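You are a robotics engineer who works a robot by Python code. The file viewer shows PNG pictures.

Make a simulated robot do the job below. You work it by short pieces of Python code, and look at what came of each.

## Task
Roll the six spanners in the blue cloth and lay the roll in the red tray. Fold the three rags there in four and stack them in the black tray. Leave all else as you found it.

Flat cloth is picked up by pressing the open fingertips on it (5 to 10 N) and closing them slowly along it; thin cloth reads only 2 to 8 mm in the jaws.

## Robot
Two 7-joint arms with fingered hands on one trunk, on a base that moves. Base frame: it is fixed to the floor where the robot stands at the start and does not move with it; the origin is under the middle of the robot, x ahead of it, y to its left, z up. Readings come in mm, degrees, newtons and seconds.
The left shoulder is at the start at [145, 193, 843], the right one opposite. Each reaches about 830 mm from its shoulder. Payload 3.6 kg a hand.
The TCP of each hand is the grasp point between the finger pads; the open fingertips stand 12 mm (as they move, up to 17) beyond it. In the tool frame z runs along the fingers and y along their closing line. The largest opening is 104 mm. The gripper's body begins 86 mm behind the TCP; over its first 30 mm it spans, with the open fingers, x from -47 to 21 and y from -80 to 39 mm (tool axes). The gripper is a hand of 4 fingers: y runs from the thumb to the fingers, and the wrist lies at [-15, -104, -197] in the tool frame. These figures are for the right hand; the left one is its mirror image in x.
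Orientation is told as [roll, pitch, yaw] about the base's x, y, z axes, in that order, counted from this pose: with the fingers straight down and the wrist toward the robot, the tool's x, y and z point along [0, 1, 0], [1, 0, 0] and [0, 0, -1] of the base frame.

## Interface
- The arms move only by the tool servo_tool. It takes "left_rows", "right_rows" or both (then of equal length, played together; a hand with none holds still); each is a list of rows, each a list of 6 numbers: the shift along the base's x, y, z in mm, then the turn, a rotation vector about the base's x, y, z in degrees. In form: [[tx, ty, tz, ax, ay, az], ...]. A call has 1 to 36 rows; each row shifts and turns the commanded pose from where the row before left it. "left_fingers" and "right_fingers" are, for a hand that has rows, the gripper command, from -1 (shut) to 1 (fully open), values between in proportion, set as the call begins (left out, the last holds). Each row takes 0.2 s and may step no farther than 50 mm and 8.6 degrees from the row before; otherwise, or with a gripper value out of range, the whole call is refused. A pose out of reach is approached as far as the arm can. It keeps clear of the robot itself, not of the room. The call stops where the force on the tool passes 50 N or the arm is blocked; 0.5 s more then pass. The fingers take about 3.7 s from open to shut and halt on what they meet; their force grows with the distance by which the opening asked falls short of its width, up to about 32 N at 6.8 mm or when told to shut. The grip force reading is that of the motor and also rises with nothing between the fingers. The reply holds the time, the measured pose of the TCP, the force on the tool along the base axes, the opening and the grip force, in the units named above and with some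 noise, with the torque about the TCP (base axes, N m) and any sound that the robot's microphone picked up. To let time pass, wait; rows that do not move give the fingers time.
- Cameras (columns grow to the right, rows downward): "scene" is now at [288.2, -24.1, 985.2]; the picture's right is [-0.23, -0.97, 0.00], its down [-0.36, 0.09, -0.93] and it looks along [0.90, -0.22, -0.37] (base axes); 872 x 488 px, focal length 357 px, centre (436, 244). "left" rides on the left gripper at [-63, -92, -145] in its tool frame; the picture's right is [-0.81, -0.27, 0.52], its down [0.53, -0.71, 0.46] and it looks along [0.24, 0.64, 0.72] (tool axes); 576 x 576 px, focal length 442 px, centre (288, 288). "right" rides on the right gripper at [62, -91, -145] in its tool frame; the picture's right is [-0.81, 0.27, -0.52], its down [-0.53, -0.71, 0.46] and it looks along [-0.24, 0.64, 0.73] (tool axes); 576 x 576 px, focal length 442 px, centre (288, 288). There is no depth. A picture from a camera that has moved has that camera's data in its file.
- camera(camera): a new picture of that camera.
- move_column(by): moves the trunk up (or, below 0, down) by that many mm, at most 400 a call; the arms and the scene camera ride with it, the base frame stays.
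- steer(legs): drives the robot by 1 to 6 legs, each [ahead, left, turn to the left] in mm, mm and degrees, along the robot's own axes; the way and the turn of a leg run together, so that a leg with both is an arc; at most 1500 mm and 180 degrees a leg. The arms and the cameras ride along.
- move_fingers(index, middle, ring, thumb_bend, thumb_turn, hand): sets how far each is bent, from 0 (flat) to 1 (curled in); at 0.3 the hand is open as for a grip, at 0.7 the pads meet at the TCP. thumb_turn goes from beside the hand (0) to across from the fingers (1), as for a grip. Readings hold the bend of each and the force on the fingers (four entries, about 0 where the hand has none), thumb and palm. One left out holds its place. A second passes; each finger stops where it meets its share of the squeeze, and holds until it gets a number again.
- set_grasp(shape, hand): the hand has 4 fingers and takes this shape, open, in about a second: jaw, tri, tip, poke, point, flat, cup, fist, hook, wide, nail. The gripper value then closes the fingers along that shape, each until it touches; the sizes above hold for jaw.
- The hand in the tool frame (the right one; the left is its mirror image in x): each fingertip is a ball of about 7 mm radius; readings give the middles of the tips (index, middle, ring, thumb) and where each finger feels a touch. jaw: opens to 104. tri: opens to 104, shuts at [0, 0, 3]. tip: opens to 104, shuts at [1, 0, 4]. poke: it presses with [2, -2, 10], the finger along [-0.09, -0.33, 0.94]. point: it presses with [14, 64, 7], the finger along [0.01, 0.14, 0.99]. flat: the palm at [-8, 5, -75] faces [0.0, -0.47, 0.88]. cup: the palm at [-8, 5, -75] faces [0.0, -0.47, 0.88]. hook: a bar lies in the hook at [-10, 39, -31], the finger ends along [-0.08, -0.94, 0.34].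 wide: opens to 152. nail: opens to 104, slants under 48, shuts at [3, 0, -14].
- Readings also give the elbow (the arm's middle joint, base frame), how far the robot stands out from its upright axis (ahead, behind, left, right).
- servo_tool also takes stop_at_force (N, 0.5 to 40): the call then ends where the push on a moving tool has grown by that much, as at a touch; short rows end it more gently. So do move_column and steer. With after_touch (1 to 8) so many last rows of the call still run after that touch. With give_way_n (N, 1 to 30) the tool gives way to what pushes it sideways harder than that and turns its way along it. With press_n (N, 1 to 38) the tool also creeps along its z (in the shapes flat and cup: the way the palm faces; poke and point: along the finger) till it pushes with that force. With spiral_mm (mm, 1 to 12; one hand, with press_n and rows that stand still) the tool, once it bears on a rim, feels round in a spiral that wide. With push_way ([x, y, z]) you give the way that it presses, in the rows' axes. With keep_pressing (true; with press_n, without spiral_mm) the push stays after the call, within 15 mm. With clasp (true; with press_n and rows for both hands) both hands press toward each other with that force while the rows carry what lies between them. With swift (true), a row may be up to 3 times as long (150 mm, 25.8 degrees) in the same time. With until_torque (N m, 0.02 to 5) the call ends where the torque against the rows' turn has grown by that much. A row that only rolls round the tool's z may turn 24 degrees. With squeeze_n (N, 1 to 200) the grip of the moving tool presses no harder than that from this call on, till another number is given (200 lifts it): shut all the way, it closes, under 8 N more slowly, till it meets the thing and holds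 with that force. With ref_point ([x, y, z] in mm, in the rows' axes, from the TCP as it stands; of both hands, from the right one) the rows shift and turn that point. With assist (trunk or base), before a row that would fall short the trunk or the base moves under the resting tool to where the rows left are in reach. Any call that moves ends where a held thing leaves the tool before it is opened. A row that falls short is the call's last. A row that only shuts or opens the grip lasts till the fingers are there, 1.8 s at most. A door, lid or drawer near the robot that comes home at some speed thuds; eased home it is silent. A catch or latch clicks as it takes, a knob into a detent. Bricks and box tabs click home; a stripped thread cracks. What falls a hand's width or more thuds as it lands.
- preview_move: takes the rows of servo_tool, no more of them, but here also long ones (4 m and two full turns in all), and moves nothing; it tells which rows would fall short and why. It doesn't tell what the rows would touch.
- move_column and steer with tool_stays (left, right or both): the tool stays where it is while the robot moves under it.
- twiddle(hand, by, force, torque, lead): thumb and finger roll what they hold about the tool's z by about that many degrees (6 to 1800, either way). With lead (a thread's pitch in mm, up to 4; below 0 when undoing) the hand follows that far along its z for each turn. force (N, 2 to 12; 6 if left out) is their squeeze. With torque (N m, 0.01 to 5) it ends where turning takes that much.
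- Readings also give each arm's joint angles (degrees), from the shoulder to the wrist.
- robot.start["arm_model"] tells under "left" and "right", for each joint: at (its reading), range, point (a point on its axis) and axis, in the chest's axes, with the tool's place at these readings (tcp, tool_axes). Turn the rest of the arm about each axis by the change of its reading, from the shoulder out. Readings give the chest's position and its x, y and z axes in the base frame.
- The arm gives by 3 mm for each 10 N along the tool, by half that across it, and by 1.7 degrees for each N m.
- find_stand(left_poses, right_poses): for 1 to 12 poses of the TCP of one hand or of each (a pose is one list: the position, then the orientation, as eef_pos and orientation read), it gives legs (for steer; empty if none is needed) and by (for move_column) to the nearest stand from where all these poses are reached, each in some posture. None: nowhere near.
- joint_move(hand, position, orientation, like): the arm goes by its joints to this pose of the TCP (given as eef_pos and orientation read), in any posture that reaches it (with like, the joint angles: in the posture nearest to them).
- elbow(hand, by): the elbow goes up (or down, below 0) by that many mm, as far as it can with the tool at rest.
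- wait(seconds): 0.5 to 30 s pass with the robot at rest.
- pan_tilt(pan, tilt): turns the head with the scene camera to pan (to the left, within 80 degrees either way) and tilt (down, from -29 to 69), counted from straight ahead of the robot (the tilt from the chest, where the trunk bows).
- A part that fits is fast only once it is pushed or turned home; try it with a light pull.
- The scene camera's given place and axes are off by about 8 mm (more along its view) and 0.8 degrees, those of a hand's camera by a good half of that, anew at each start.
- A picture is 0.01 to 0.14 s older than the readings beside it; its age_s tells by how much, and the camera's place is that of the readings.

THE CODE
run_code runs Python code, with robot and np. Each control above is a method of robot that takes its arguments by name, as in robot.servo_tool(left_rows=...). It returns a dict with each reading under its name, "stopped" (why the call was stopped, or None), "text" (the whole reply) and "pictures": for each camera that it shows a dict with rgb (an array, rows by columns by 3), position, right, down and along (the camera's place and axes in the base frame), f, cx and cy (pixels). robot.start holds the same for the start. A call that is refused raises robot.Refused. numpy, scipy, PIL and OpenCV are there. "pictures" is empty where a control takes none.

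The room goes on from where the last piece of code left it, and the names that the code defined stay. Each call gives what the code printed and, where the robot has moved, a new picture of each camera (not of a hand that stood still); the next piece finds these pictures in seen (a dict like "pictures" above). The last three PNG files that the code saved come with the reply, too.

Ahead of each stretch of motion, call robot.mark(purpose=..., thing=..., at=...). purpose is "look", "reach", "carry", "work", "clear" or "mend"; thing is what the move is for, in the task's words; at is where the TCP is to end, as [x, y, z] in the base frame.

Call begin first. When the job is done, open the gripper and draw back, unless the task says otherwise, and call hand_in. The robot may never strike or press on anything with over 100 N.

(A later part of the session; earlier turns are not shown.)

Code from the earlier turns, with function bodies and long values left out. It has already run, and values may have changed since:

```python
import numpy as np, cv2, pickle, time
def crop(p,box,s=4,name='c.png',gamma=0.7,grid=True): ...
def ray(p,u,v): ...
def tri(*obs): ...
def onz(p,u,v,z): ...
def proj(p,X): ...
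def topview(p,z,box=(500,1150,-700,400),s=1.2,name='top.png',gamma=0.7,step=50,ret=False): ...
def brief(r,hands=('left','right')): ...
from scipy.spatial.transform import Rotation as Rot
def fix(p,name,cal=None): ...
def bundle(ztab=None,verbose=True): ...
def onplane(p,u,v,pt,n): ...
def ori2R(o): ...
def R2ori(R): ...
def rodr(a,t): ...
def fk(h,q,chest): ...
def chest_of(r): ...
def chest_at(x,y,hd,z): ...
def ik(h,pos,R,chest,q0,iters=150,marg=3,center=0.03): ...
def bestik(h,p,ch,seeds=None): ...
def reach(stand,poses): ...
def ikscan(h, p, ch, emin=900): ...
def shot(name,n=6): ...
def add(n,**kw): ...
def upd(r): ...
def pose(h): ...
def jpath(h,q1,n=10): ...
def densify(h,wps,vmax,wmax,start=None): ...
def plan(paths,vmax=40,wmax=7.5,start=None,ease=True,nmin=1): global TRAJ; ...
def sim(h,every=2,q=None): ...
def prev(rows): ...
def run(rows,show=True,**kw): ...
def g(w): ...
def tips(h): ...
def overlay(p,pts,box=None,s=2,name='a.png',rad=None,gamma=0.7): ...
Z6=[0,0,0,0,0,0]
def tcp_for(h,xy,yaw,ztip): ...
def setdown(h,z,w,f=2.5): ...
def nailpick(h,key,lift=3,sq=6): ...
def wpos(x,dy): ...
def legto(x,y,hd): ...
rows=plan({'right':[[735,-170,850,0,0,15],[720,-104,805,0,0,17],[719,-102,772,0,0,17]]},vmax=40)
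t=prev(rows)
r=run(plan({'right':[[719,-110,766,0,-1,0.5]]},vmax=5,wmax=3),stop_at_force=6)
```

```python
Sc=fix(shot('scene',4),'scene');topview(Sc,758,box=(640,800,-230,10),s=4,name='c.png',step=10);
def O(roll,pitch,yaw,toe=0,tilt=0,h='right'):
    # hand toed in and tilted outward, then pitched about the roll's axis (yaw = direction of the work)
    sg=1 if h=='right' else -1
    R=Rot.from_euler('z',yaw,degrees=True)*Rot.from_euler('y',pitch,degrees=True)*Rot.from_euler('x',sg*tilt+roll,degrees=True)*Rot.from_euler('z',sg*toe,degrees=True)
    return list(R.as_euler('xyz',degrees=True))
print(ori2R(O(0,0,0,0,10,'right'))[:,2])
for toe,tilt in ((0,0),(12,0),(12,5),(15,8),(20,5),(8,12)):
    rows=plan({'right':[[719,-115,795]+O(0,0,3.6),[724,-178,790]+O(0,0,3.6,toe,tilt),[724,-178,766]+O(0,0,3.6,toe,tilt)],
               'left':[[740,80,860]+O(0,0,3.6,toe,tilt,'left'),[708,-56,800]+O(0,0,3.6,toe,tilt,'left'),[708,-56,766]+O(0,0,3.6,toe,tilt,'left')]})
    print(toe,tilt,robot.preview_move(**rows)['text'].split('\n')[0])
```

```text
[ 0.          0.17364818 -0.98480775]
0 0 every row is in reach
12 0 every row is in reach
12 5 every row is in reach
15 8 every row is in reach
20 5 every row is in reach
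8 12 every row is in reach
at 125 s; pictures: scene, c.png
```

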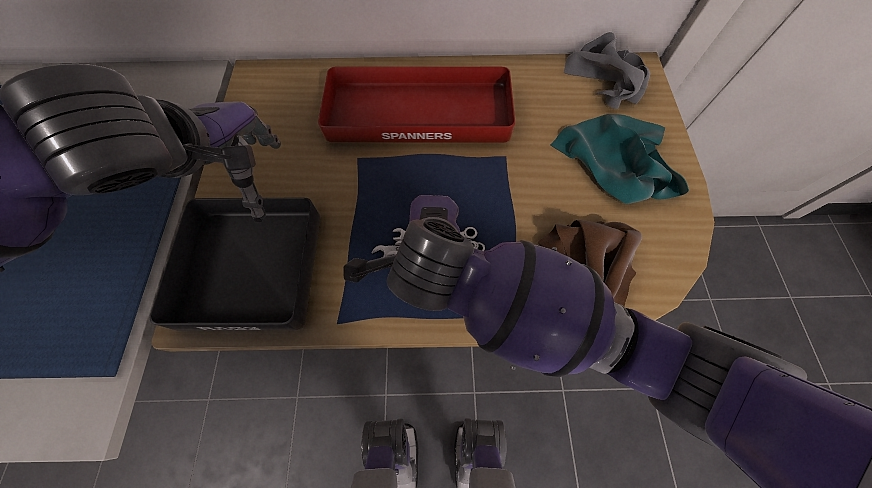

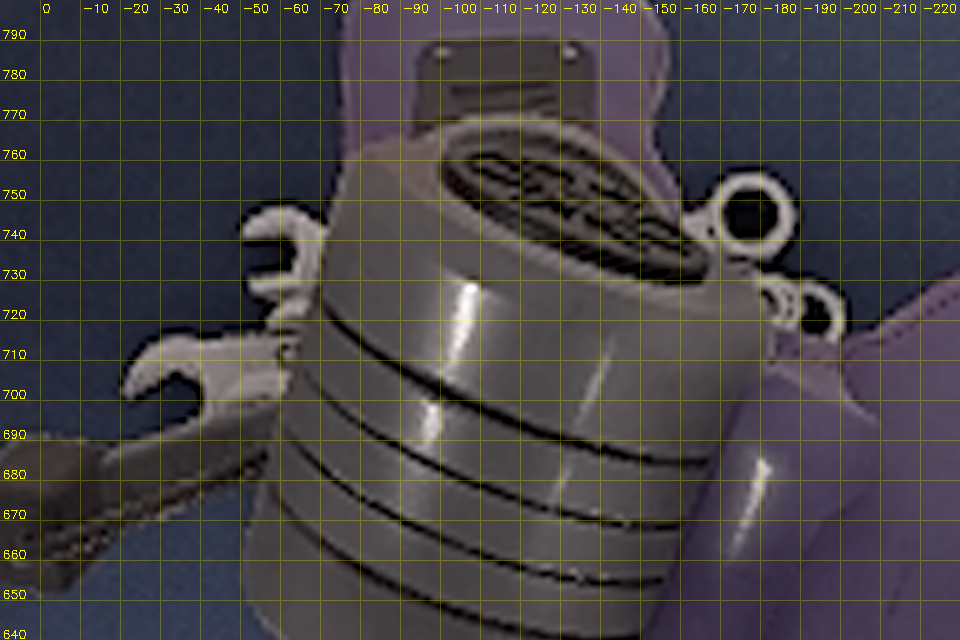

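```python
def jawtips(h,w):
    y=w/2+7.3
    t=np.array([[5.8,y,4.6],[-11,y,4.6],[-28.3,y+0.5,0.1],[0,-y,3.2]])
    if h=='left': t[:,0]*=-1
    return t
def spheres(h,p,R,w=104):
    s=1 if h=='right' else -1;y=w/2+7
    L=[(62,-91,-150,22),(30,-85,-160,14),(-15,-104,-197,58),(-12,-60,-150,38),(-12,-20,-115,34),(-12,15,-90,34),(0,-50,-85,24),(6,y,0,9),(6,max(y,38),-35,11),(-28,y,0,9),(-28,max(y,38),-35,11),(0,-y,0,9),(0,-max(y,35),-35,12)]
    L=np.array(L,float);L[:,0]*=s
    return p+L[:,:3]@R.T,L[:,3]
def gap(w=104):
    out=[];n=max(len(TRAJ[h][0]) for h in TRAJ)
    for i in range(n):
        S=[]
        for h in ('left','right'):
            p,R=(TRAJ[h][0][i],TRAJ[h][1][i].as_matrix()) if h in TRAJ else pose(h)
            S.append(spheres(h,p,R,w))
        d=np.linalg.norm(S[0][0][:,None]-S[1][0][None],axis=2)-S[0][1][:,None]-S[1][1][None]
        out.append(d.min())
    print('min gap between hands %.0f mm at row %d, end %.0f'%(min(out),int(np.argmin(out)),out[-1]));return min(out)
def level(h,xy,yaw,toe,tilt,w,zbot,pitch=None):
    t=jawtips(h,w)
    if pitch is None:
        ps=np.linspace(-10,10,81);d=[abs((lambda z:z[0]-z[3])((t@ori2R(O(0,q,yaw,toe,tilt,h)).T)[:,2])) for q in ps];pitch=ps[int(np.argmin(d))]
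    o=O(0,pitch,yaw,toe,tilt,h);z=(t@ori2R(o).T)[:,2].min()-7
    return [xy[0],xy[1],zbot-z]+o
def up(w,dz,dx=0,dy=0): w=list(w);w[0]+=dx;w[1]+=dy;w[2]+=dz;return w
gr=level('right',(725,-173),3.6,10,9,65,752.6);gl=level('left',(706,-61),3.6,10,9,75,752.6);print(np.round(gr,1),np.round(gl,1))
robot.mark(purpose='reach',thing='the spanners on the cloth',at=gr[:3])
r=run({'right_rows':[Z6]},right_fingers=g(78))
p,_=pose('right')
rows=plan({'right':[[p[0],p[1],788,0,-1,1],up(gr,27),up(gr,24),up(gr,4)],'left':[[745,95,875]+gl[3:],[722,20,840]+gl[3:],up(gl,26),up(gl,4)]},vmax=36)
t=prev(rows);gp=gap()
if 'every row' in t and gp>8: r=run(rows,right_fingers=g(82),left_fingers=g(100))
```

```text
[ 7.250e+02 -1.730e+02  7.657e+02  9.100e+00 -3.000e-01  1.350e+01] [ 7.060e+02 -6.100e+01  7.656e+02 -9.100e+00 -3.000e-01 -6.300e+00]
stopped: None clock 126.3
  right pos [718.8, -109.8, 766.4] ori [0.0, -1.0, 0.7] F [-0.1, -0.1, -0.1] w 80.4 gf 0.1 ff [0.1, 0.0, 0.0, 0.0, 0.0, 0.0] q [42.4, 19.2, -65.5, 112.7, -11.0, -89.2, 69.5]
  >> ['left_mean force: [-0.49, 0.48, 0.1]', 'right_mean force: [-0.02, -0.11, -0.46]', "right joints allow a turn about the tool's z of: [70.0, -260.0]"]
preview: 9 rows: every row is in reach
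left fingertips at the last pose, as now bent (base frame): [[759.0, -72.0, 766.0], [766.0, -57.0, 764.0], [768.0, -41.0, 765.0], [647.0, -55.0, 767.0]]
right fingertips at the last pose, as now bent (base frame): [[769.0, -156.0, 765.0], [773.0, -173.0, 764.0], [777.0, -190.0, 765.0], [680.0, -184.0, 766.0]]
min gap between hands 28 mm at row 9, end 28
stopped: None clock 128.5
  right pos [725.5, -174.1, 768.6] ori [8.7, -0.4, 13.2] F [-0.4, -0.1, 0.0] w 83.8 gf 0.0 ff [0.1, 0.0, 0.0, 0.1, 0.1, 0.1] q [40.7, 39.7, -59.3, 120.5, 6.3, -65.3, 62.5]
  left pos [705.7, -61.6, 769.3] ori [-9.1, -0.3, -6.4] F [-0.4, 0.0, 0.4] w 94.5 gf 0.1 ff [0.1, 0.1, 0.0, 0.0, 0.0, 0.1] q [50.6, 43.3, -73.0, 122.1, 5.5, -65.0, 73.5]
  >> ["left joints allow a turn about the tool's z of: [60.0, -80.0]", "right joints allow a turn about the tool's z of: [80.0, -60.0]"]
at 129 s; pictures: scene, right, left
```

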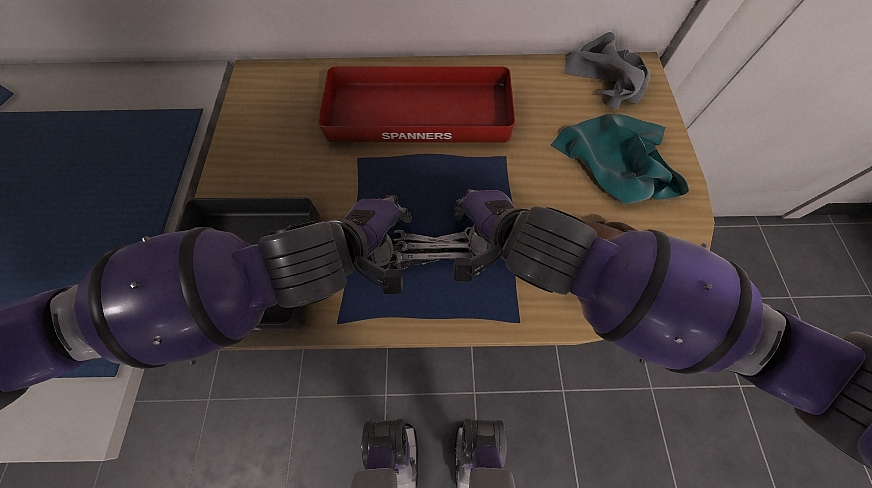

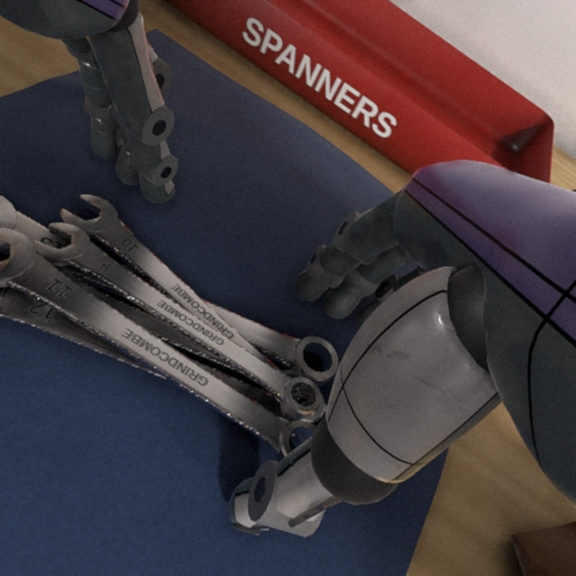

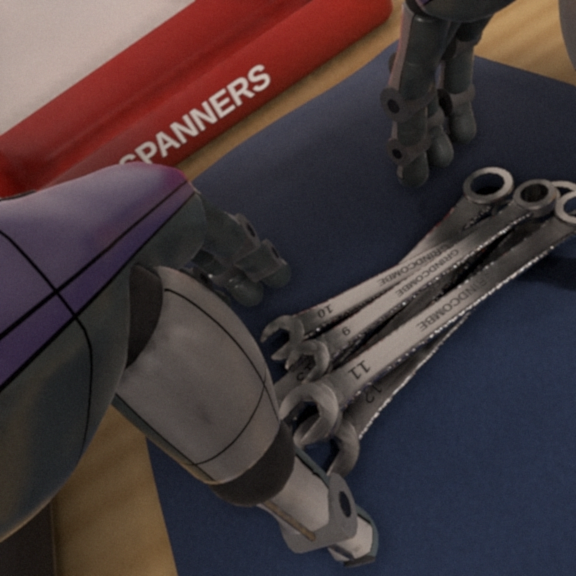

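```python
robot.mark(purpose='work',thing='the spanners on the cloth',at=[721,-174,764])
print(tips('left').round(1),tips('right').round(1))
dz={h:759.6-tips(h)[:,2].min() for h in ('left','right')};print(dz)
r=run({h+'_rows':[[0,0,dz[h]/2,0,0,0]]*2 for h in dz},stop_at_force=3)
r=run({'left_rows':[[1,0,0,0,0,0]]*7+[Z6]*3,'right_rows':[[-0.6,0,0,0,0,0]]*7+[Z6]*3},left_fingers=g(36),right_fingers=g(30),squeeze_n=9)
print(tips('left').round(1),tips('right').round(1))
```

```text
[[762.2 -74.5 767.4]
 [763.6 -57.9 763.1]
 [765.7 -41.6 765.2]
 [648.1 -54.9 766.8]] [[ 769.9 -156.6  765.4]
 [ 774.8 -173.2  763.7]
 [ 778.7 -189.   764.8]
 [ 677.8 -185.7  764.8]]
{'left': np.float64(-3.5197373395543536), 'right': np.float64(-4.099051285068185)}
stopped: None clock 129.3
  left pos [705.6, -60.7, 765.4] ori [-9.2, -0.3, -6.4] F [-0.6, 0.2, 0.2] w 94.5 gf 0.0 ff [0.1, 0.1, 0.0, 0.0, 0.1, 0.0] q [50.3, 43.3, -73.0, 121.5, 5.1, -64.2, 73.6]
  right pos [725.5, -173.9, 765.3] ori [8.8, -0.5, 13.2] F [-0.2, -0.3, -0.2] w 83.8 gf 0.1 ff [0.0, 0.0, 0.0, 0.0, 0.0, 0.1] q [40.4, 39.6, -59.3, 119.9, 5.9, -64.7, 62.5]
  >> ["left joints allow a turn about the tool's z of: [60.0, -70.0]", "right joints allow a turn about the tool's z of: [80.0, -60.0]"]
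stopped: None clock 131.8
  left pos [711.9, -61.2, 766.6] ori [-9.2, -0.2, -6.4] F [-1.8, 0.8, 3.6] w 35.3 gf 0.0 ff [0.1, 0.7, 0.0, 0.0, 3.7, 0.1] q [51.0, 42.8, -72.6, 120.6, 6.3, -64.0, 72.9]
  right pos [721.2, -173.6, 766.6] ori [8.8, -0.4, 13.2] F [-0.6, -0.3, 3.2] w 29.4 gf 0.1 ff [0.1, 0.5, 0.1, 0.0, 4.2, 0.1] q [40.0, 39.7, -59.4, 120.7, 5.6, -65.2, 62.8]
  >> ['left_mean force: [-1.14, 0.88, 1.98]', 'left_touch: [-, [10.8, 22.3, 9.6], -, [1.4, -28.3, 11.4]]', 'right_mean force: [-0.55, -0.73, 2.48]', 'right_touch: [-, [-10.5, 16.8, 6.4], -, [-2.3, -24.0, 10.6]]', "left joints allow a turn about the tool's z of: [60.0, -70.0]", "right joints allow a turn about the tool's z of: [80.0, -60.0]"]
[[737.5 -71.1 763. ]
 [739.1 -54.1 761. ]
 [739.8 -37.4 762.4]
 [683.9 -58.6 762.6]] [[ 742.1 -161.5  763.8]
 [ 746.5 -178.5  761.7]
 [ 749.  -195.2  762.7]
 [ 697.6 -178.6  764.2]]
at 132 s; pictures: scene, right, left
```

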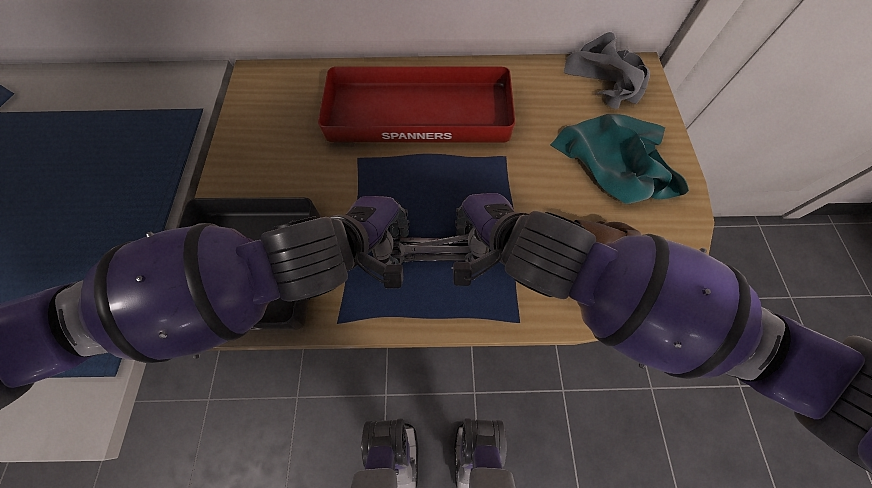

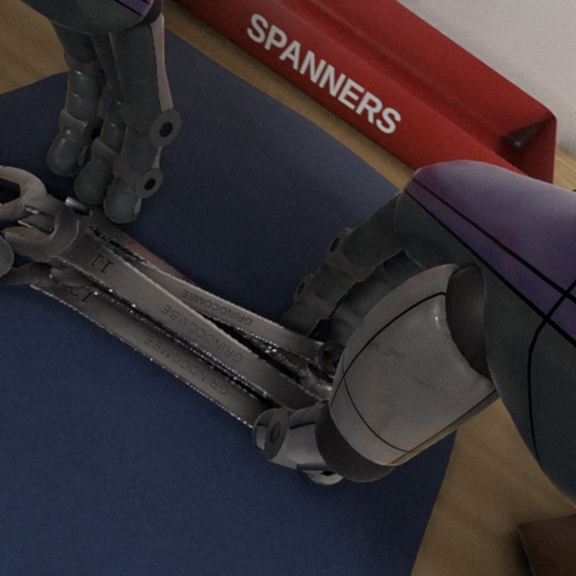

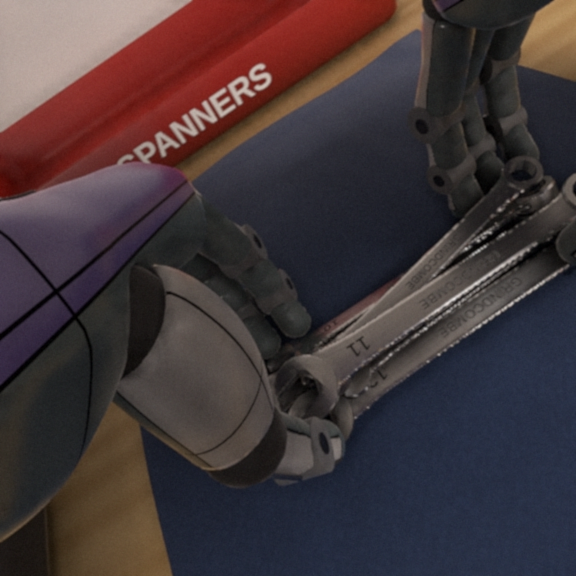

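```python
robot.mark(purpose='clear',thing='the spanners on the cloth',at=[721,-174,795])
r=run({h+'_rows':[[0,0,2,0,0,0],[0,0,1,0,0,0]] for h in ('left','right')},show=False)
r=run({h+'_rows':[[0,0,1,0,0,0],[0,0,4,0,0,0],[0,0,12,0,0,0],[0,0,14,0,0,0]] for h in ('left','right')},left_fingers=g(56),right_fingers=g(50))
robot.mark(purpose='reach',thing='the near edge of the blue cloth',at=[633,-200,780])
er=level('right',(633.5,-200),3.6,4,7,30,752);el=level('left',(626,-40),3.6,4,7,30,752);print(np.round(er,1),np.round(el,1))
rows=plan({'right':[up(er,30,25),up(er,10)],'left':[up(el,30,25),up(el,10)]},vmax=30)
t=prev(rows);gp=gap()
if 'every row' in t and gp>8: r=run(rows,right_fingers=g(30),left_fingers=g(30))
print(tips('left').round(1),tips('right').round(1))
topview(fix(shot('scene',4),'scene'),756,box=(570,920,-280,50),s=3,name='c.png',step=20);
```

```text
>> ['left_touch: [-, [6.9, 22.4, 11.8], -, -]', 'right_touch: [-, [-10.3, 17.2, 7.3], -, [-6.3, -24.0, 9.9]]', "left joints allow a turn about the tool's z of: [60.0, -70.0]", "right joints allow a turn about the tool's z of: [80.0, -60.0]"]
stopped: None clock 134.1
  left pos [712.6, -61.2, 799.9] ori [-9.2, -0.3, -6.4] F [-0.6, 0.5, 0.1] w 54.8 gf 0.1 ff [0.1, 0.0, 0.0, 0.0, 0.1, 0.1] q [52.9, 43.9, -70.7, 126.0, 9.8, -69.0, 71.7]
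  right pos [720.9, -173.6, 799.3] ori [8.7, -0.5, 13.2] F [-0.2, 0.0, -0.2] w 50.4 gf 0.0 ff [0.1, 0.0, 0.0, 0.0, 0.0, 0.0] q [41.5, 40.4, -57.7, 126.2, 8.4, -70.8, 62.0]
  >> ["left joints allow a turn about the tool's z of: [60.0, -100.0]", "right joints allow a turn about the tool's z of: [60.0, -250.0]"]
[ 633.5 -200.   764.5    6.9   -1.     7.6] [ 6.260e+02 -4.000e+01  7.645e+02 -6.900e+00 -1.000e+00 -4.000e-01]
preview: 4 rows: every row is in reach
left fingertips at the last pose, as now bent (base frame): [[662.0, -46.0, 772.0], [662.0, -29.0, 770.0], [662.0, -13.0, 772.0], [591.0, -40.0, 771.0]]
right fingertips at the last pose, as now bent (base frame): [[665.0, -189.0, 772.0], [668.0, -206.0, 769.0], [669.0, -223.0, 771.0], [601.0, -204.0, 771.0]]
min gap between hands 25 mm at row 0, end 43
stopped: None clock 135.3
  right pos [633.7, -199.8, 774.6] ori [7.1, -1.1, 7.6] F [-0.1, -0.1, -0.1] w 30.2 gf 0.0 ff [0.0, 0.0, 0.0, 0.0, 0.0, 0.1] q [27.0, 45.2, -62.7, 134.6, -11.7, -73.7, 73.5]
  left pos [626.1, -39.5, 774.4] ori [-6.9, -1.1, -0.4] F [-0.5, 0.5, 0.2] w 31.7 gf 7.9 ff [0.0, 0.1, 0.0, 0.0, 0.2, 0.0] q [40.2, 48.7, -76.7, 134.3, -10.6, -75.2, 83.2]
  >> ["left joints allow a turn about the tool's z of: [90.0, -70.0]", "right joints allow a turn about the tool's z of: [70.0, -80.0]"]
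[[646.3 -46.3 771.8]
 [647.5 -29.  769.5]
 [649.6 -12.9 772.1]
 [604.4 -39.5 770.7]] [[ 655.  -190.   771.3]
 [ 656.6 -207.5  769.5]
 [ 659.9 -224.5  772.1]
 [ 610.7 -202.5  771.2]]
at 135 s; pictures: scene, right, left, c.png
```

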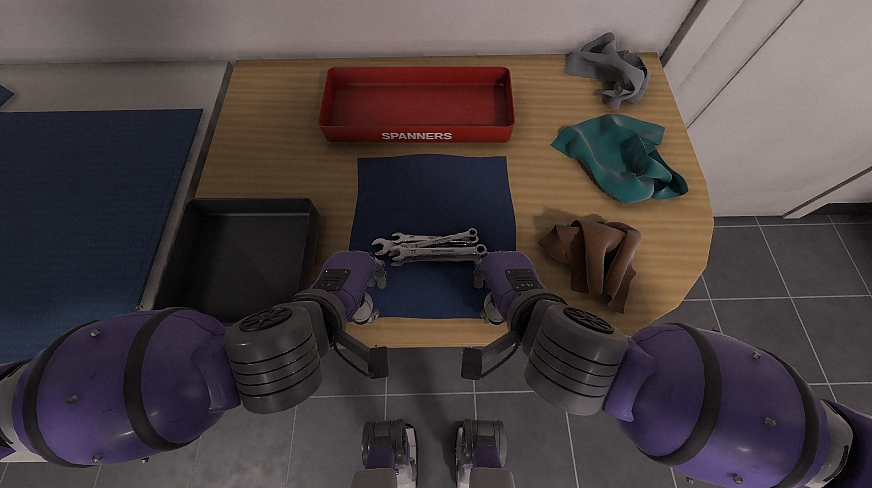

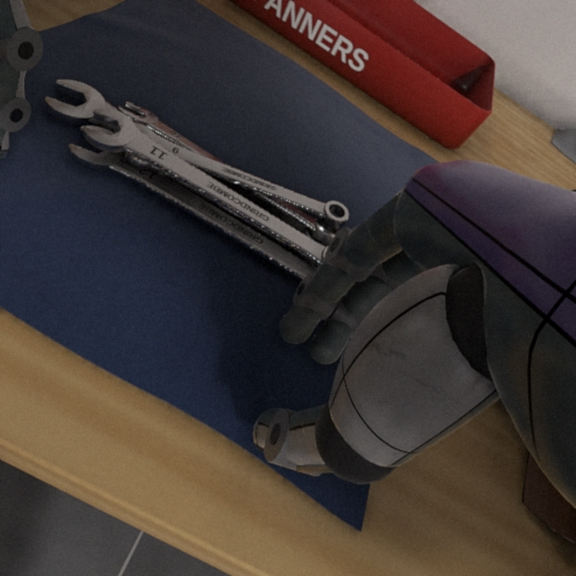

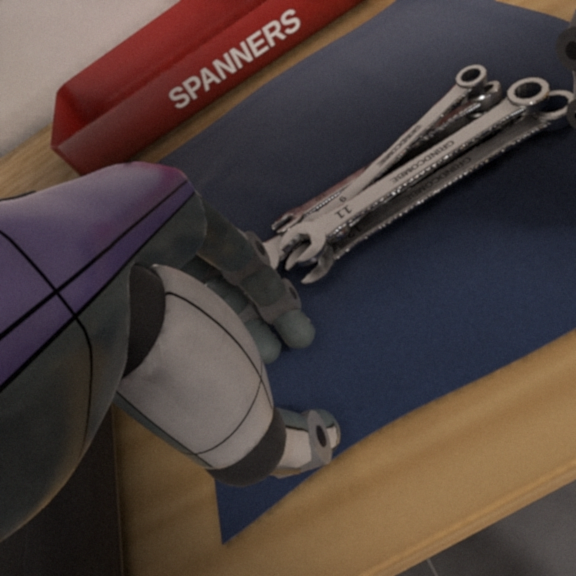

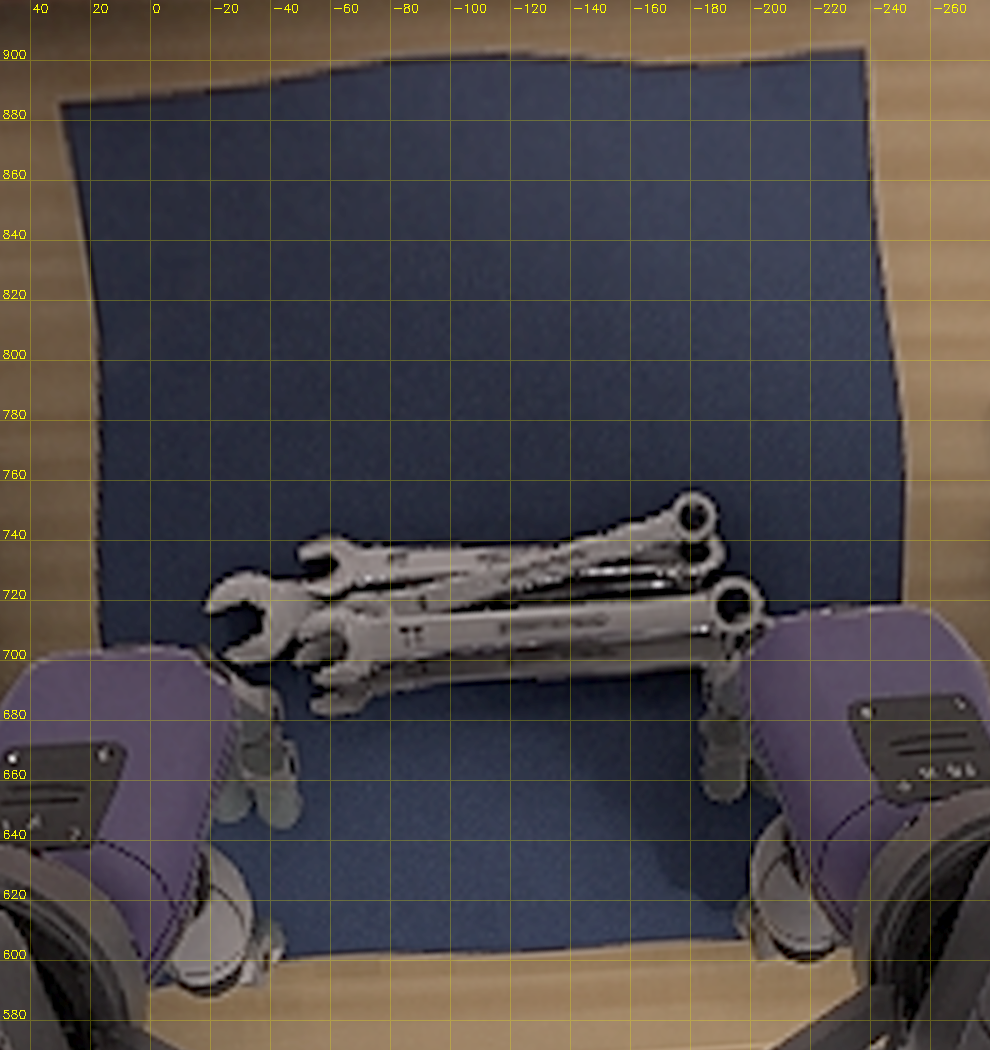

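```python
BH=('left','right')
def both(row,n=1): return {h+'_rows':[list(row)]*n for h in BH}
robot.mark(purpose='reach',thing='the near edge of the blue cloth',at=[635,-200,764])
r=run(both([1,0,-4.2,0,0,0],2),show=False)
r=run(both(Z6,5),press_n=6)
print(tips('left').round(1),tips('right').round(1))
r=run(both(Z6,8),press_n=6,left_fingers=-1,right_fingers=-1,squeeze_n=7.5)
print(tips('left').round(1),tips('right').round(1))
```

```text
>> ["left joints allow a turn about the tool's z of: [90.0, -70.0]", "right joints allow a turn about the tool's z of: [70.0, -80.0]"]
stopped: None clock 137.6
  left pos [629.7, -40.7, 761.9] ori [-6.9, -1.3, -0.5] F [0.8, 0.3, 3.9] w 25.8 gf 3.8 ff [0.0, 0.7, 0.0, 0.1, 0.0, 0.1] q [39.6, 47.9, -76.7, 131.5, -11.5, -73.0, 83.5]
  right pos [636.4, -199.3, 762.8] ori [7.1, -1.1, 7.6] F [0.2, -0.8, 4.9] w 31.1 gf 0.0 ff [0.0, 0.0, 0.0, 0.1, 0.0, 0.0] q [26.6, 44.6, -62.7, 132.1, -12.4, -71.6, 73.7]
  >> ['left_mean force: [-0.11, 0.66, 3.86]', 'left_touch: [-, [15.2, 16.7, 10.4], -, -]', 'right_mean force: [0.14, -0.61, 4.47]', "left joints allow a turn about the tool's z of: [90.0, -70.0]", "right joints allow a turn about the tool's z of: [70.0, -80.0]"]
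[[645.3 -46.6 760. ]
 [649.9 -30.1 758.5]
 [647.  -14.6 759.3]
 [618.5 -42.  760.6]] [[ 657.7 -189.5  759.5]
 [ 659.3 -206.   757.7]
 [ 662.6 -224.   760.3]
 [ 613.4 -202.   759.4]]
stopped: None clock 141.2
  left pos [630.1, -41.2, 761.3] ori [-7.0, -1.4, -0.5] F [1.4, -0.5, 5.6] w 10.9 gf 7.4 ff [0.0, 0.7, 0.1, 0.1, 0.1, 0.0] q [39.6, 47.8, -76.7, 131.4, -11.6, -72.9, 83.5]
  right pos [636.7, -198.1, 762.9] ori [7.2, -1.3, 7.7] F [1.0, 1.3, 5.7] w 0.0 gf 7.8 ff [0.0, 0.3, 0.1, 0.0, 0.0, 0.0] q [26.5, 44.5, -62.7, 132.0, -12.6, -71.4, 73.7]
  >> ['left_mean force: [1.4, -0.51, 5.8]', 'left_touch: [-, [15.5, 6.9, 9.9], -, -]', 'right_mean force: [0.98, 1.36, 5.34]', 'right_touch: [-, [-14.0, 2.0, 9.9], -, -]', "left joints allow a turn about the tool's z of: [90.0, -80.0]", "right joints allow a turn about the tool's z of: [70.0, -80.0]"]
[[639.  -47.6 758.8]
 [640.2 -30.4 759.3]
 [637.8 -14.8 757.8]
 [625.  -41.8 759.7]] [[ 639.4 -191.8  760.5]
 [ 643.4 -207.5  757.2]
 [ 640.3 -225.4  758.7]
 [ 633.8 -198.3  759.8]]
at 141 s; pictures: scene, right, left
```

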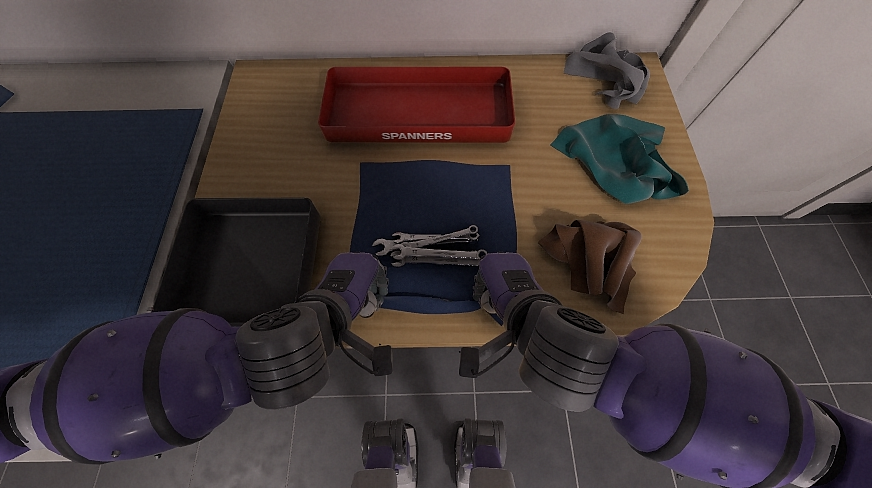

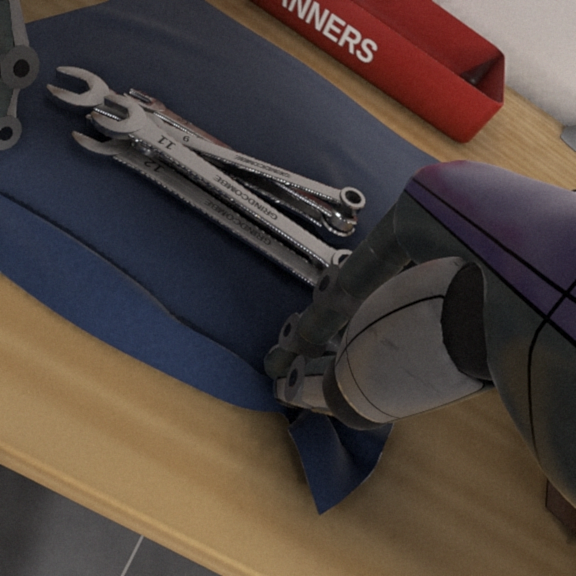

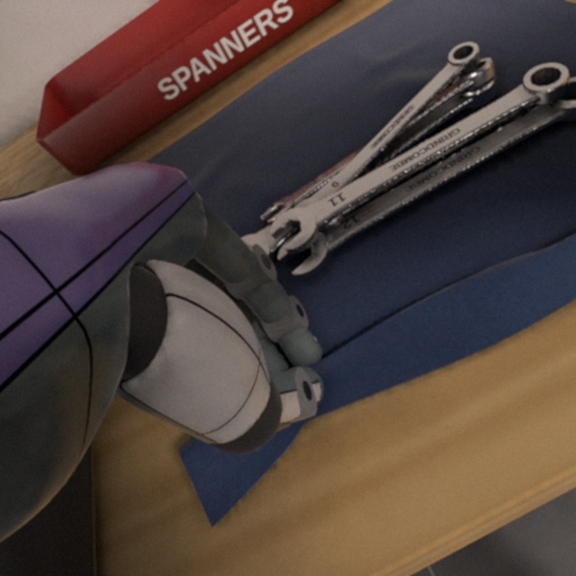

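```python
robot.mark(purpose='work',thing='the blue cloth',at=[692,-198,815])
def rel(h,dx,dz,pitch=None,dy=0,toe=4,tilt=7):
    p,R=pose(h);o=list(R2ori(R)) if pitch is None else O(0,pitch,3.6,toe,tilt,h)
    return [p[0]+dx,p[1]+dy+dx*0.063,p[2]+dz]+o
rows=plan({h:[rel(h,3,12,0),rel(h,20,37,5),rel(h,52,52,12)] for h in BH},vmax=12)
t=prev(rows)
r=run(rows,squeeze_n=16)
print(tips('left').round(1),tips('right').round(1))
```

```text
preview: 7 rows: every row is in reach
left fingertips at the last pose, as now bent (base frame): [[689.0, -44.0, 806.0], [690.0, -27.0, 805.0], [687.0, -10.0, 805.0], [676.0, -38.0, 810.0]]
right fingertips at the last pose, as now bent (base frame): [[689.0, -189.0, 808.0], [693.0, -205.0, 805.0], [691.0, -223.0, 808.0], [684.0, -196.0, 809.0]]
stopped: None clock 143.3
  left pos [680.3, -37.5, 810.7] ori [-7.8, 11.9, -0.1] F [-0.7, 0.1, 0.2] w 7.3 gf 16.1 ff [0.0, 0.0, 0.0, 0.0, 0.1, 0.1] q [53.4, 45.1, -66.2, 129.7, 23.4, -81.1, 72.7]
  right pos [688.0, -195.3, 811.9] ori [8.0, 11.6, 7.7] F [-0.5, 0.0, 0.0] w 0.0 gf 2.7 ff [0.1, 0.0, 0.0, 0.1, 0.1, 0.0] q [41.7, 40.4, -53.3, 130.4, 19.9, -85.0, 63.4]
  >> ["left joints allow a turn about the tool's z of: [240.0, -40.0]", "right joints allow a turn about the tool's z of: [40.0, -240.0]"]
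[[688.4 -43.8 806.3]
 [686.2 -27.1 806. ]
 [684.7 -11.1 806.3]
 [676.6 -39.  811. ]] [[ 689.5 -187.1  807.7]
 [ 692.3 -205.1  806.6]
 [ 693.9 -223.1  807.8]
 [ 685.1 -197.8  810.3]]
at 143 s; pictures: scene, right, left
```

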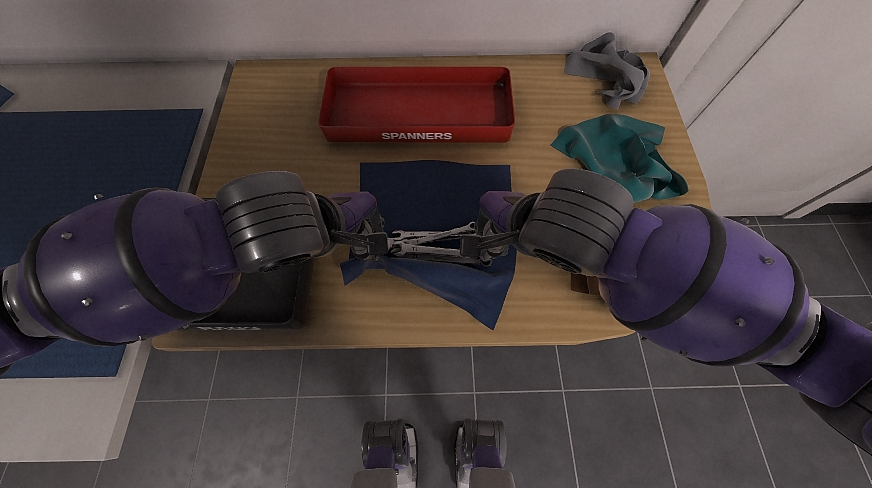

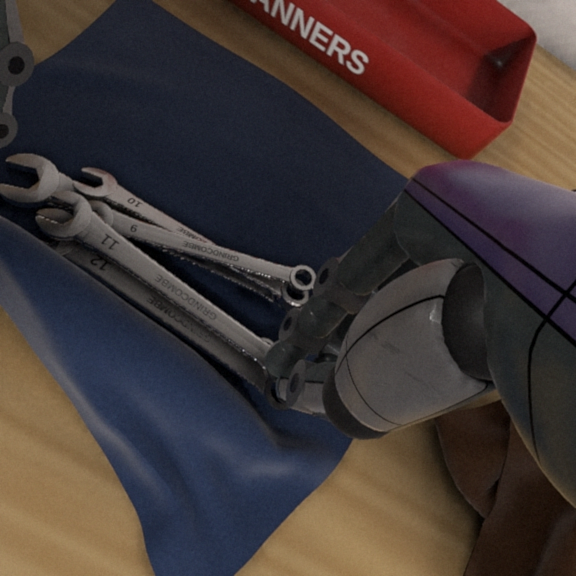

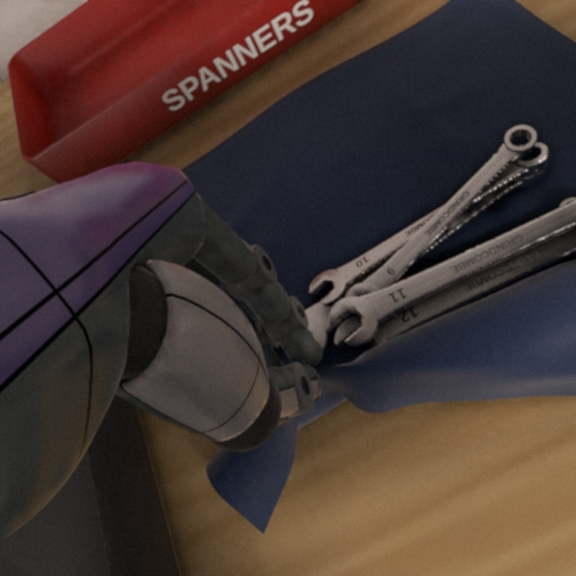

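```python
Sc=fix(shot('scene',4),'scene');topview(Sc,752,box=(560,800,-280,40),s=4,name='a.png',step=10,gamma=0.55);
Rc=fix(shot('right',4),'right');topview(Rc,752,box=(560,800,-280,40),s=4,name='b.png',step=10,gamma=0.55);
Lc=fix(shot('left',4),'left');crop(Lc,(170,270,576,560),3,'c.png',gamma=0.5)
```

```text
at 144 s; pictures: a.png, b.png, c.png
```

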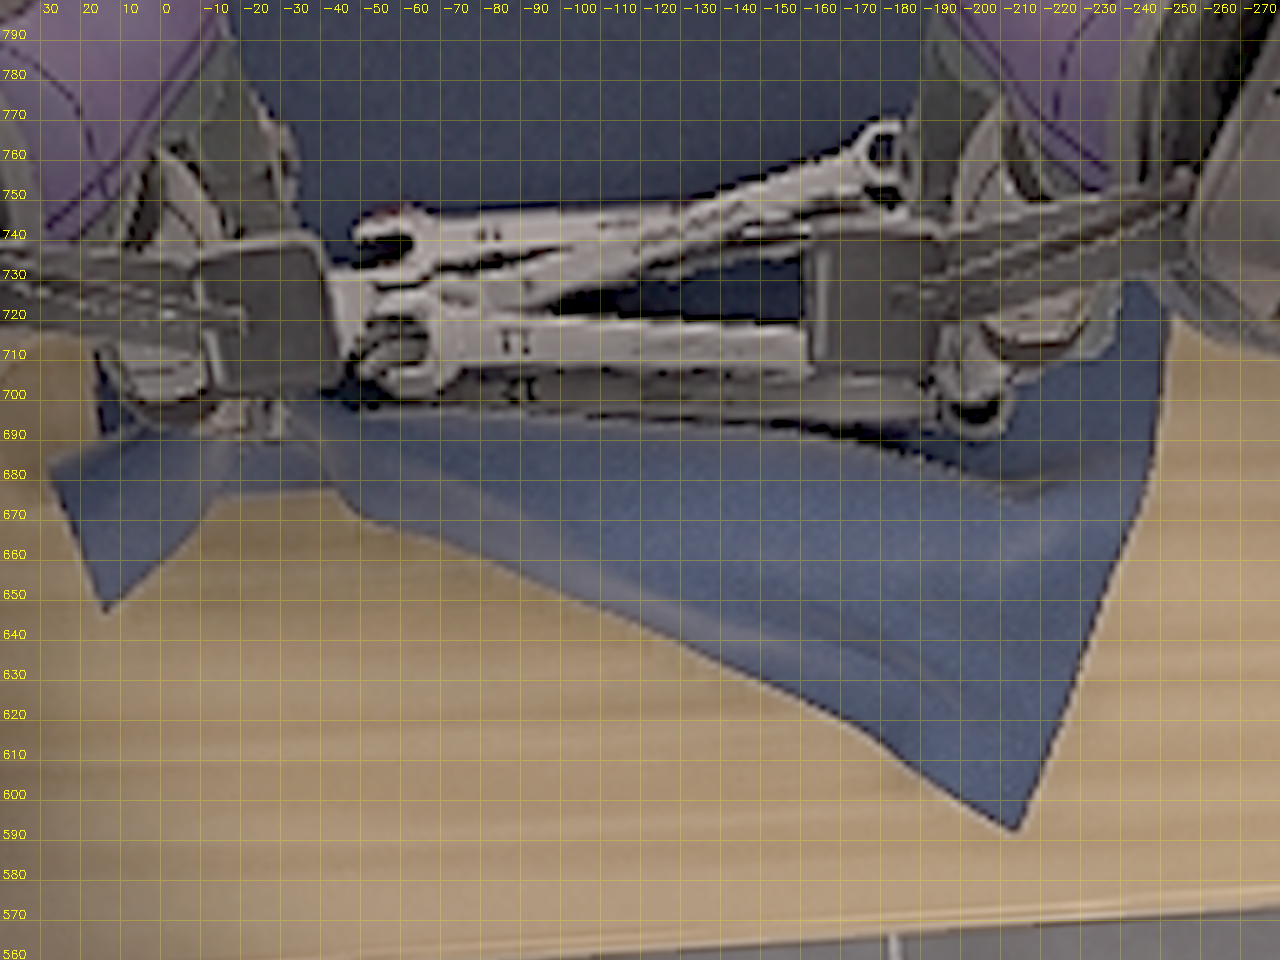

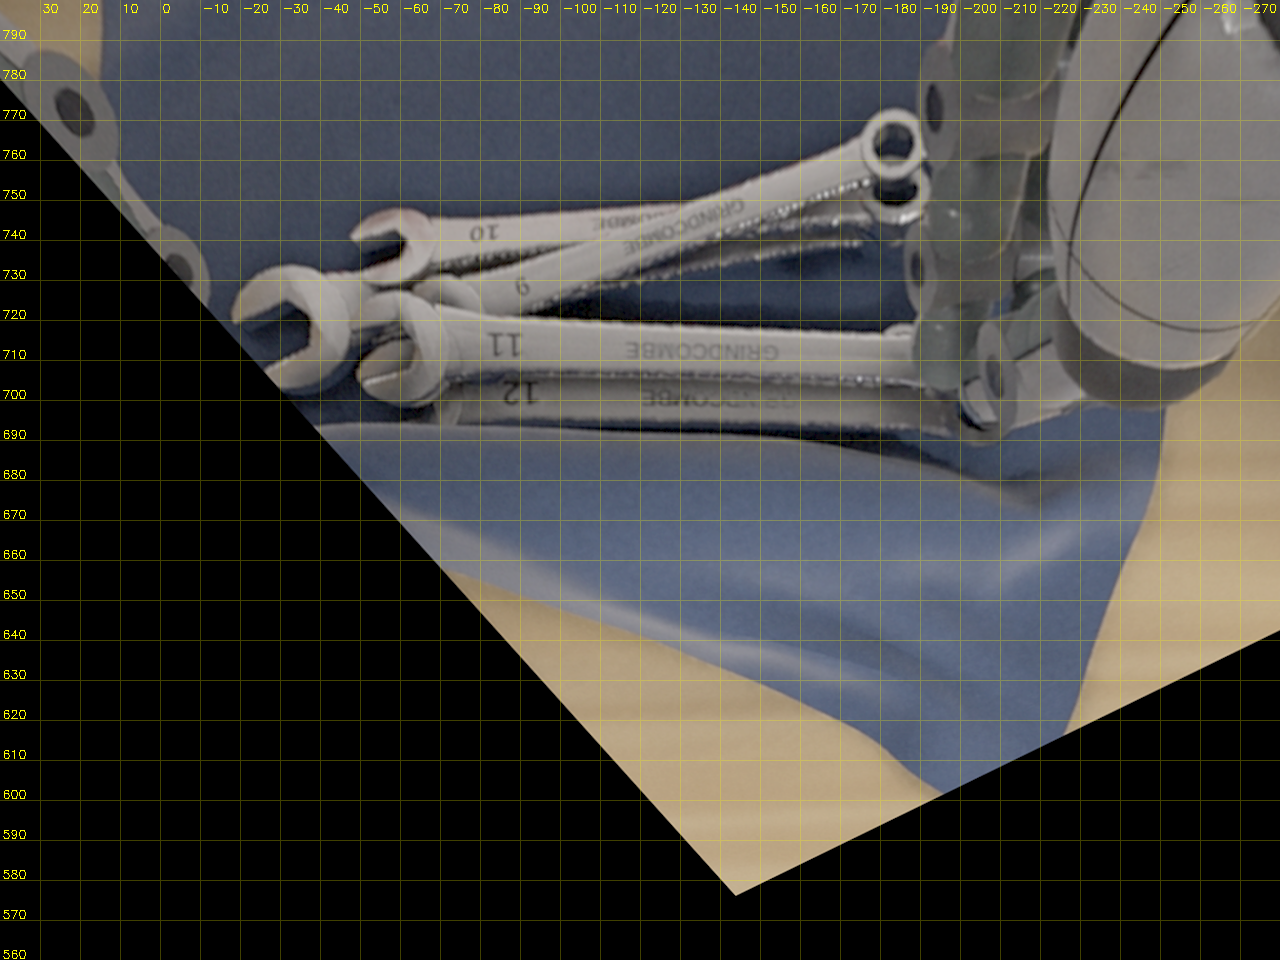

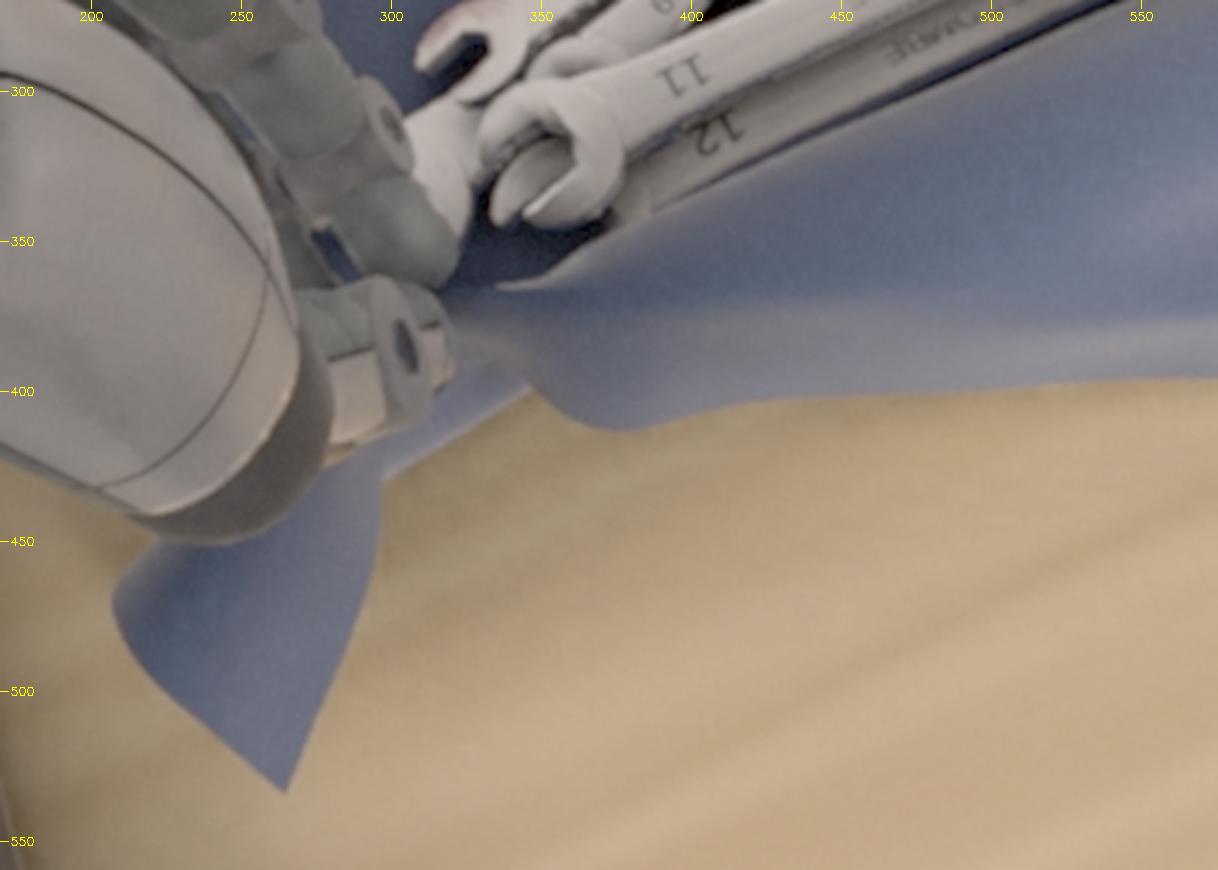

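```python
def padpose(h,thumb_xy,yaw,w,zbot,tilt=7,dth=-0.3):
    # hand with its closing line along yaw, thumb tip over thumb_xy, thumb as low as the lowest finger (+dth)
    t=jawtips(h,w);best=None
    for q in np.linspace(-10,10,81):
        o=O(0,q,yaw,0,tilt,h);T=t@ori2R(o).T;d=abs(T[3,2]-T[:3,2].min()-dth)
        if best is None or d<best[0]: best=(d,o,T)
    _,o,T=best
    return [thumb_xy[0]-T[3,0],thumb_xy[1]-T[3,1],zbot+7-T[:,2].min()]+o
er=padpose('right',(616,-188),-14,40,752);print(np.round(er,1))
robot.mark(purpose='mend',thing='the near edge of the blue cloth',at=er[:3])
rows=plan({'right':[up(er,42,12),up(er,14),up(er,2)]},vmax=22)
t=prev(rows);gp=gap(40)
if 'every row' in t and gp>8:
    r=run(rows,right_fingers=g(40))
    r=run({'right_rows':[Z6]*4},press_n=8);print(tips('right').round(1))
```

```text
[ 642.2 -194.9  763.7    7.    -3.2  -14. ]
preview: 7 rows: every row is in reach
right fingertips at the last pose, as now bent (base frame): [[648.0, -189.0, 762.0], [644.0, -206.0, 760.0], [638.0, -223.0, 762.0], [639.0, -196.0, 763.0]]
min gap between hands 31 mm at row 3, end 63
stopped: None clock 145.3
  right pos [641.6, -195.1, 765.3] ori [7.0, -3.3, -14.2] F [0.2, 0.0, -0.4] w 40.7 gf 0.2 ff [0.0, 0.0, 0.0, 0.1, 0.0, 0.0] q [25.7, 34.5, -65.1, 129.7, -24.7, -89.9, 88.3]
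  >> ["right joints allow a turn about the tool's z of: [50.0, -120.0]"]
stopped: None clock 146.6
  right pos [641.9, -194.7, 763.8] ori [7.2, -2.9, -14.0] F [-0.9, -0.6, 8.5] w 39.9 gf 0.1 ff [0.0, 0.0, 0.1, 0.1, 0.1, 0.0] q [25.7, 34.6, -64.8, 129.4, -24.1, -89.4, 88.3]
  >> ['left_mean force: [-0.85, 0.01, 0.08]', 'right_mean force: [-0.98, -0.77, 6.78]', "right joints allow a turn about the tool's z of: [60.0, -120.0]"]
[[ 669.8 -195.4  761.9]
 [ 667.2 -211.4  760.4]
 [ 662.7 -228.7  762.3]
 [ 614.7 -187.3  758.8]]
at 147 s; pictures: scene, right
```

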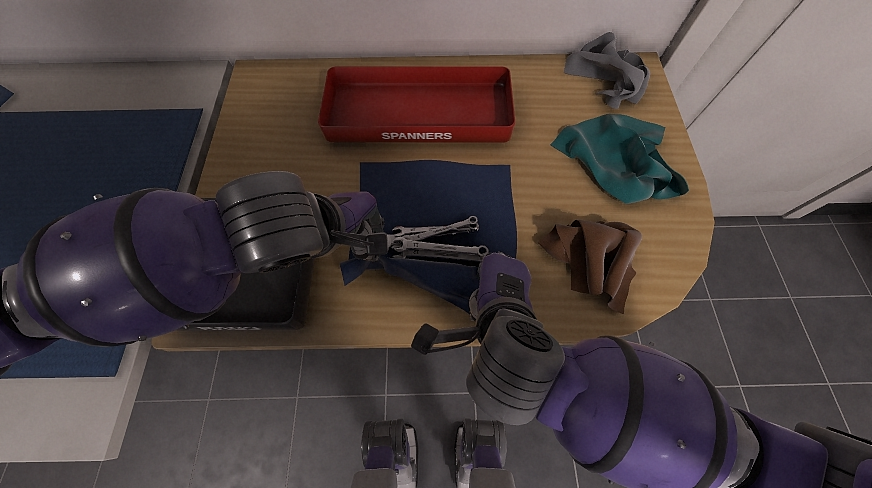

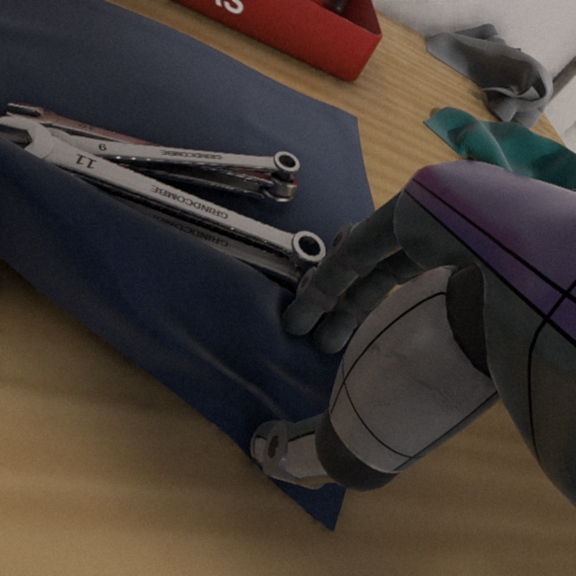

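```python
r=run({'right_rows':[Z6]*9},press_n=7,right_fingers=-1,squeeze_n=7.5)
print(tips('right').round(1),r['left_width'],r['left_grasp_force'])
crop(shot('right',3),(130,250,450,560),3,'c.png',gamma=0.5)
```

```text
stopped: None clock 150.4
  right pos [641.8, -194.3, 763.9] ori [7.3, -3.3, -14.1] F [-0.8, 0.7, 6.1] w 0.0 gf 7.2 ff [0.1, 0.0, 0.0, 0.0, 0.0, 0.1] q [25.5, 34.5, -64.8, 129.4, -24.7, -89.2, 88.4]
  >> ['left_mean force: [-0.84, 0.02, 0.06]', 'right_mean force: [-1.26, 0.32, 6.79]', "right joints allow a turn about the tool's z of: [60.0, -120.0]"]
[[ 648.  -187.2  760.7]
 [ 641.7 -205.8  759.4]
 [ 634.6 -221.2  760.2]
 [ 633.1 -190.6  759.6]] 7.3 16.2
at 151 s; pictures: scene, right, c.png
```

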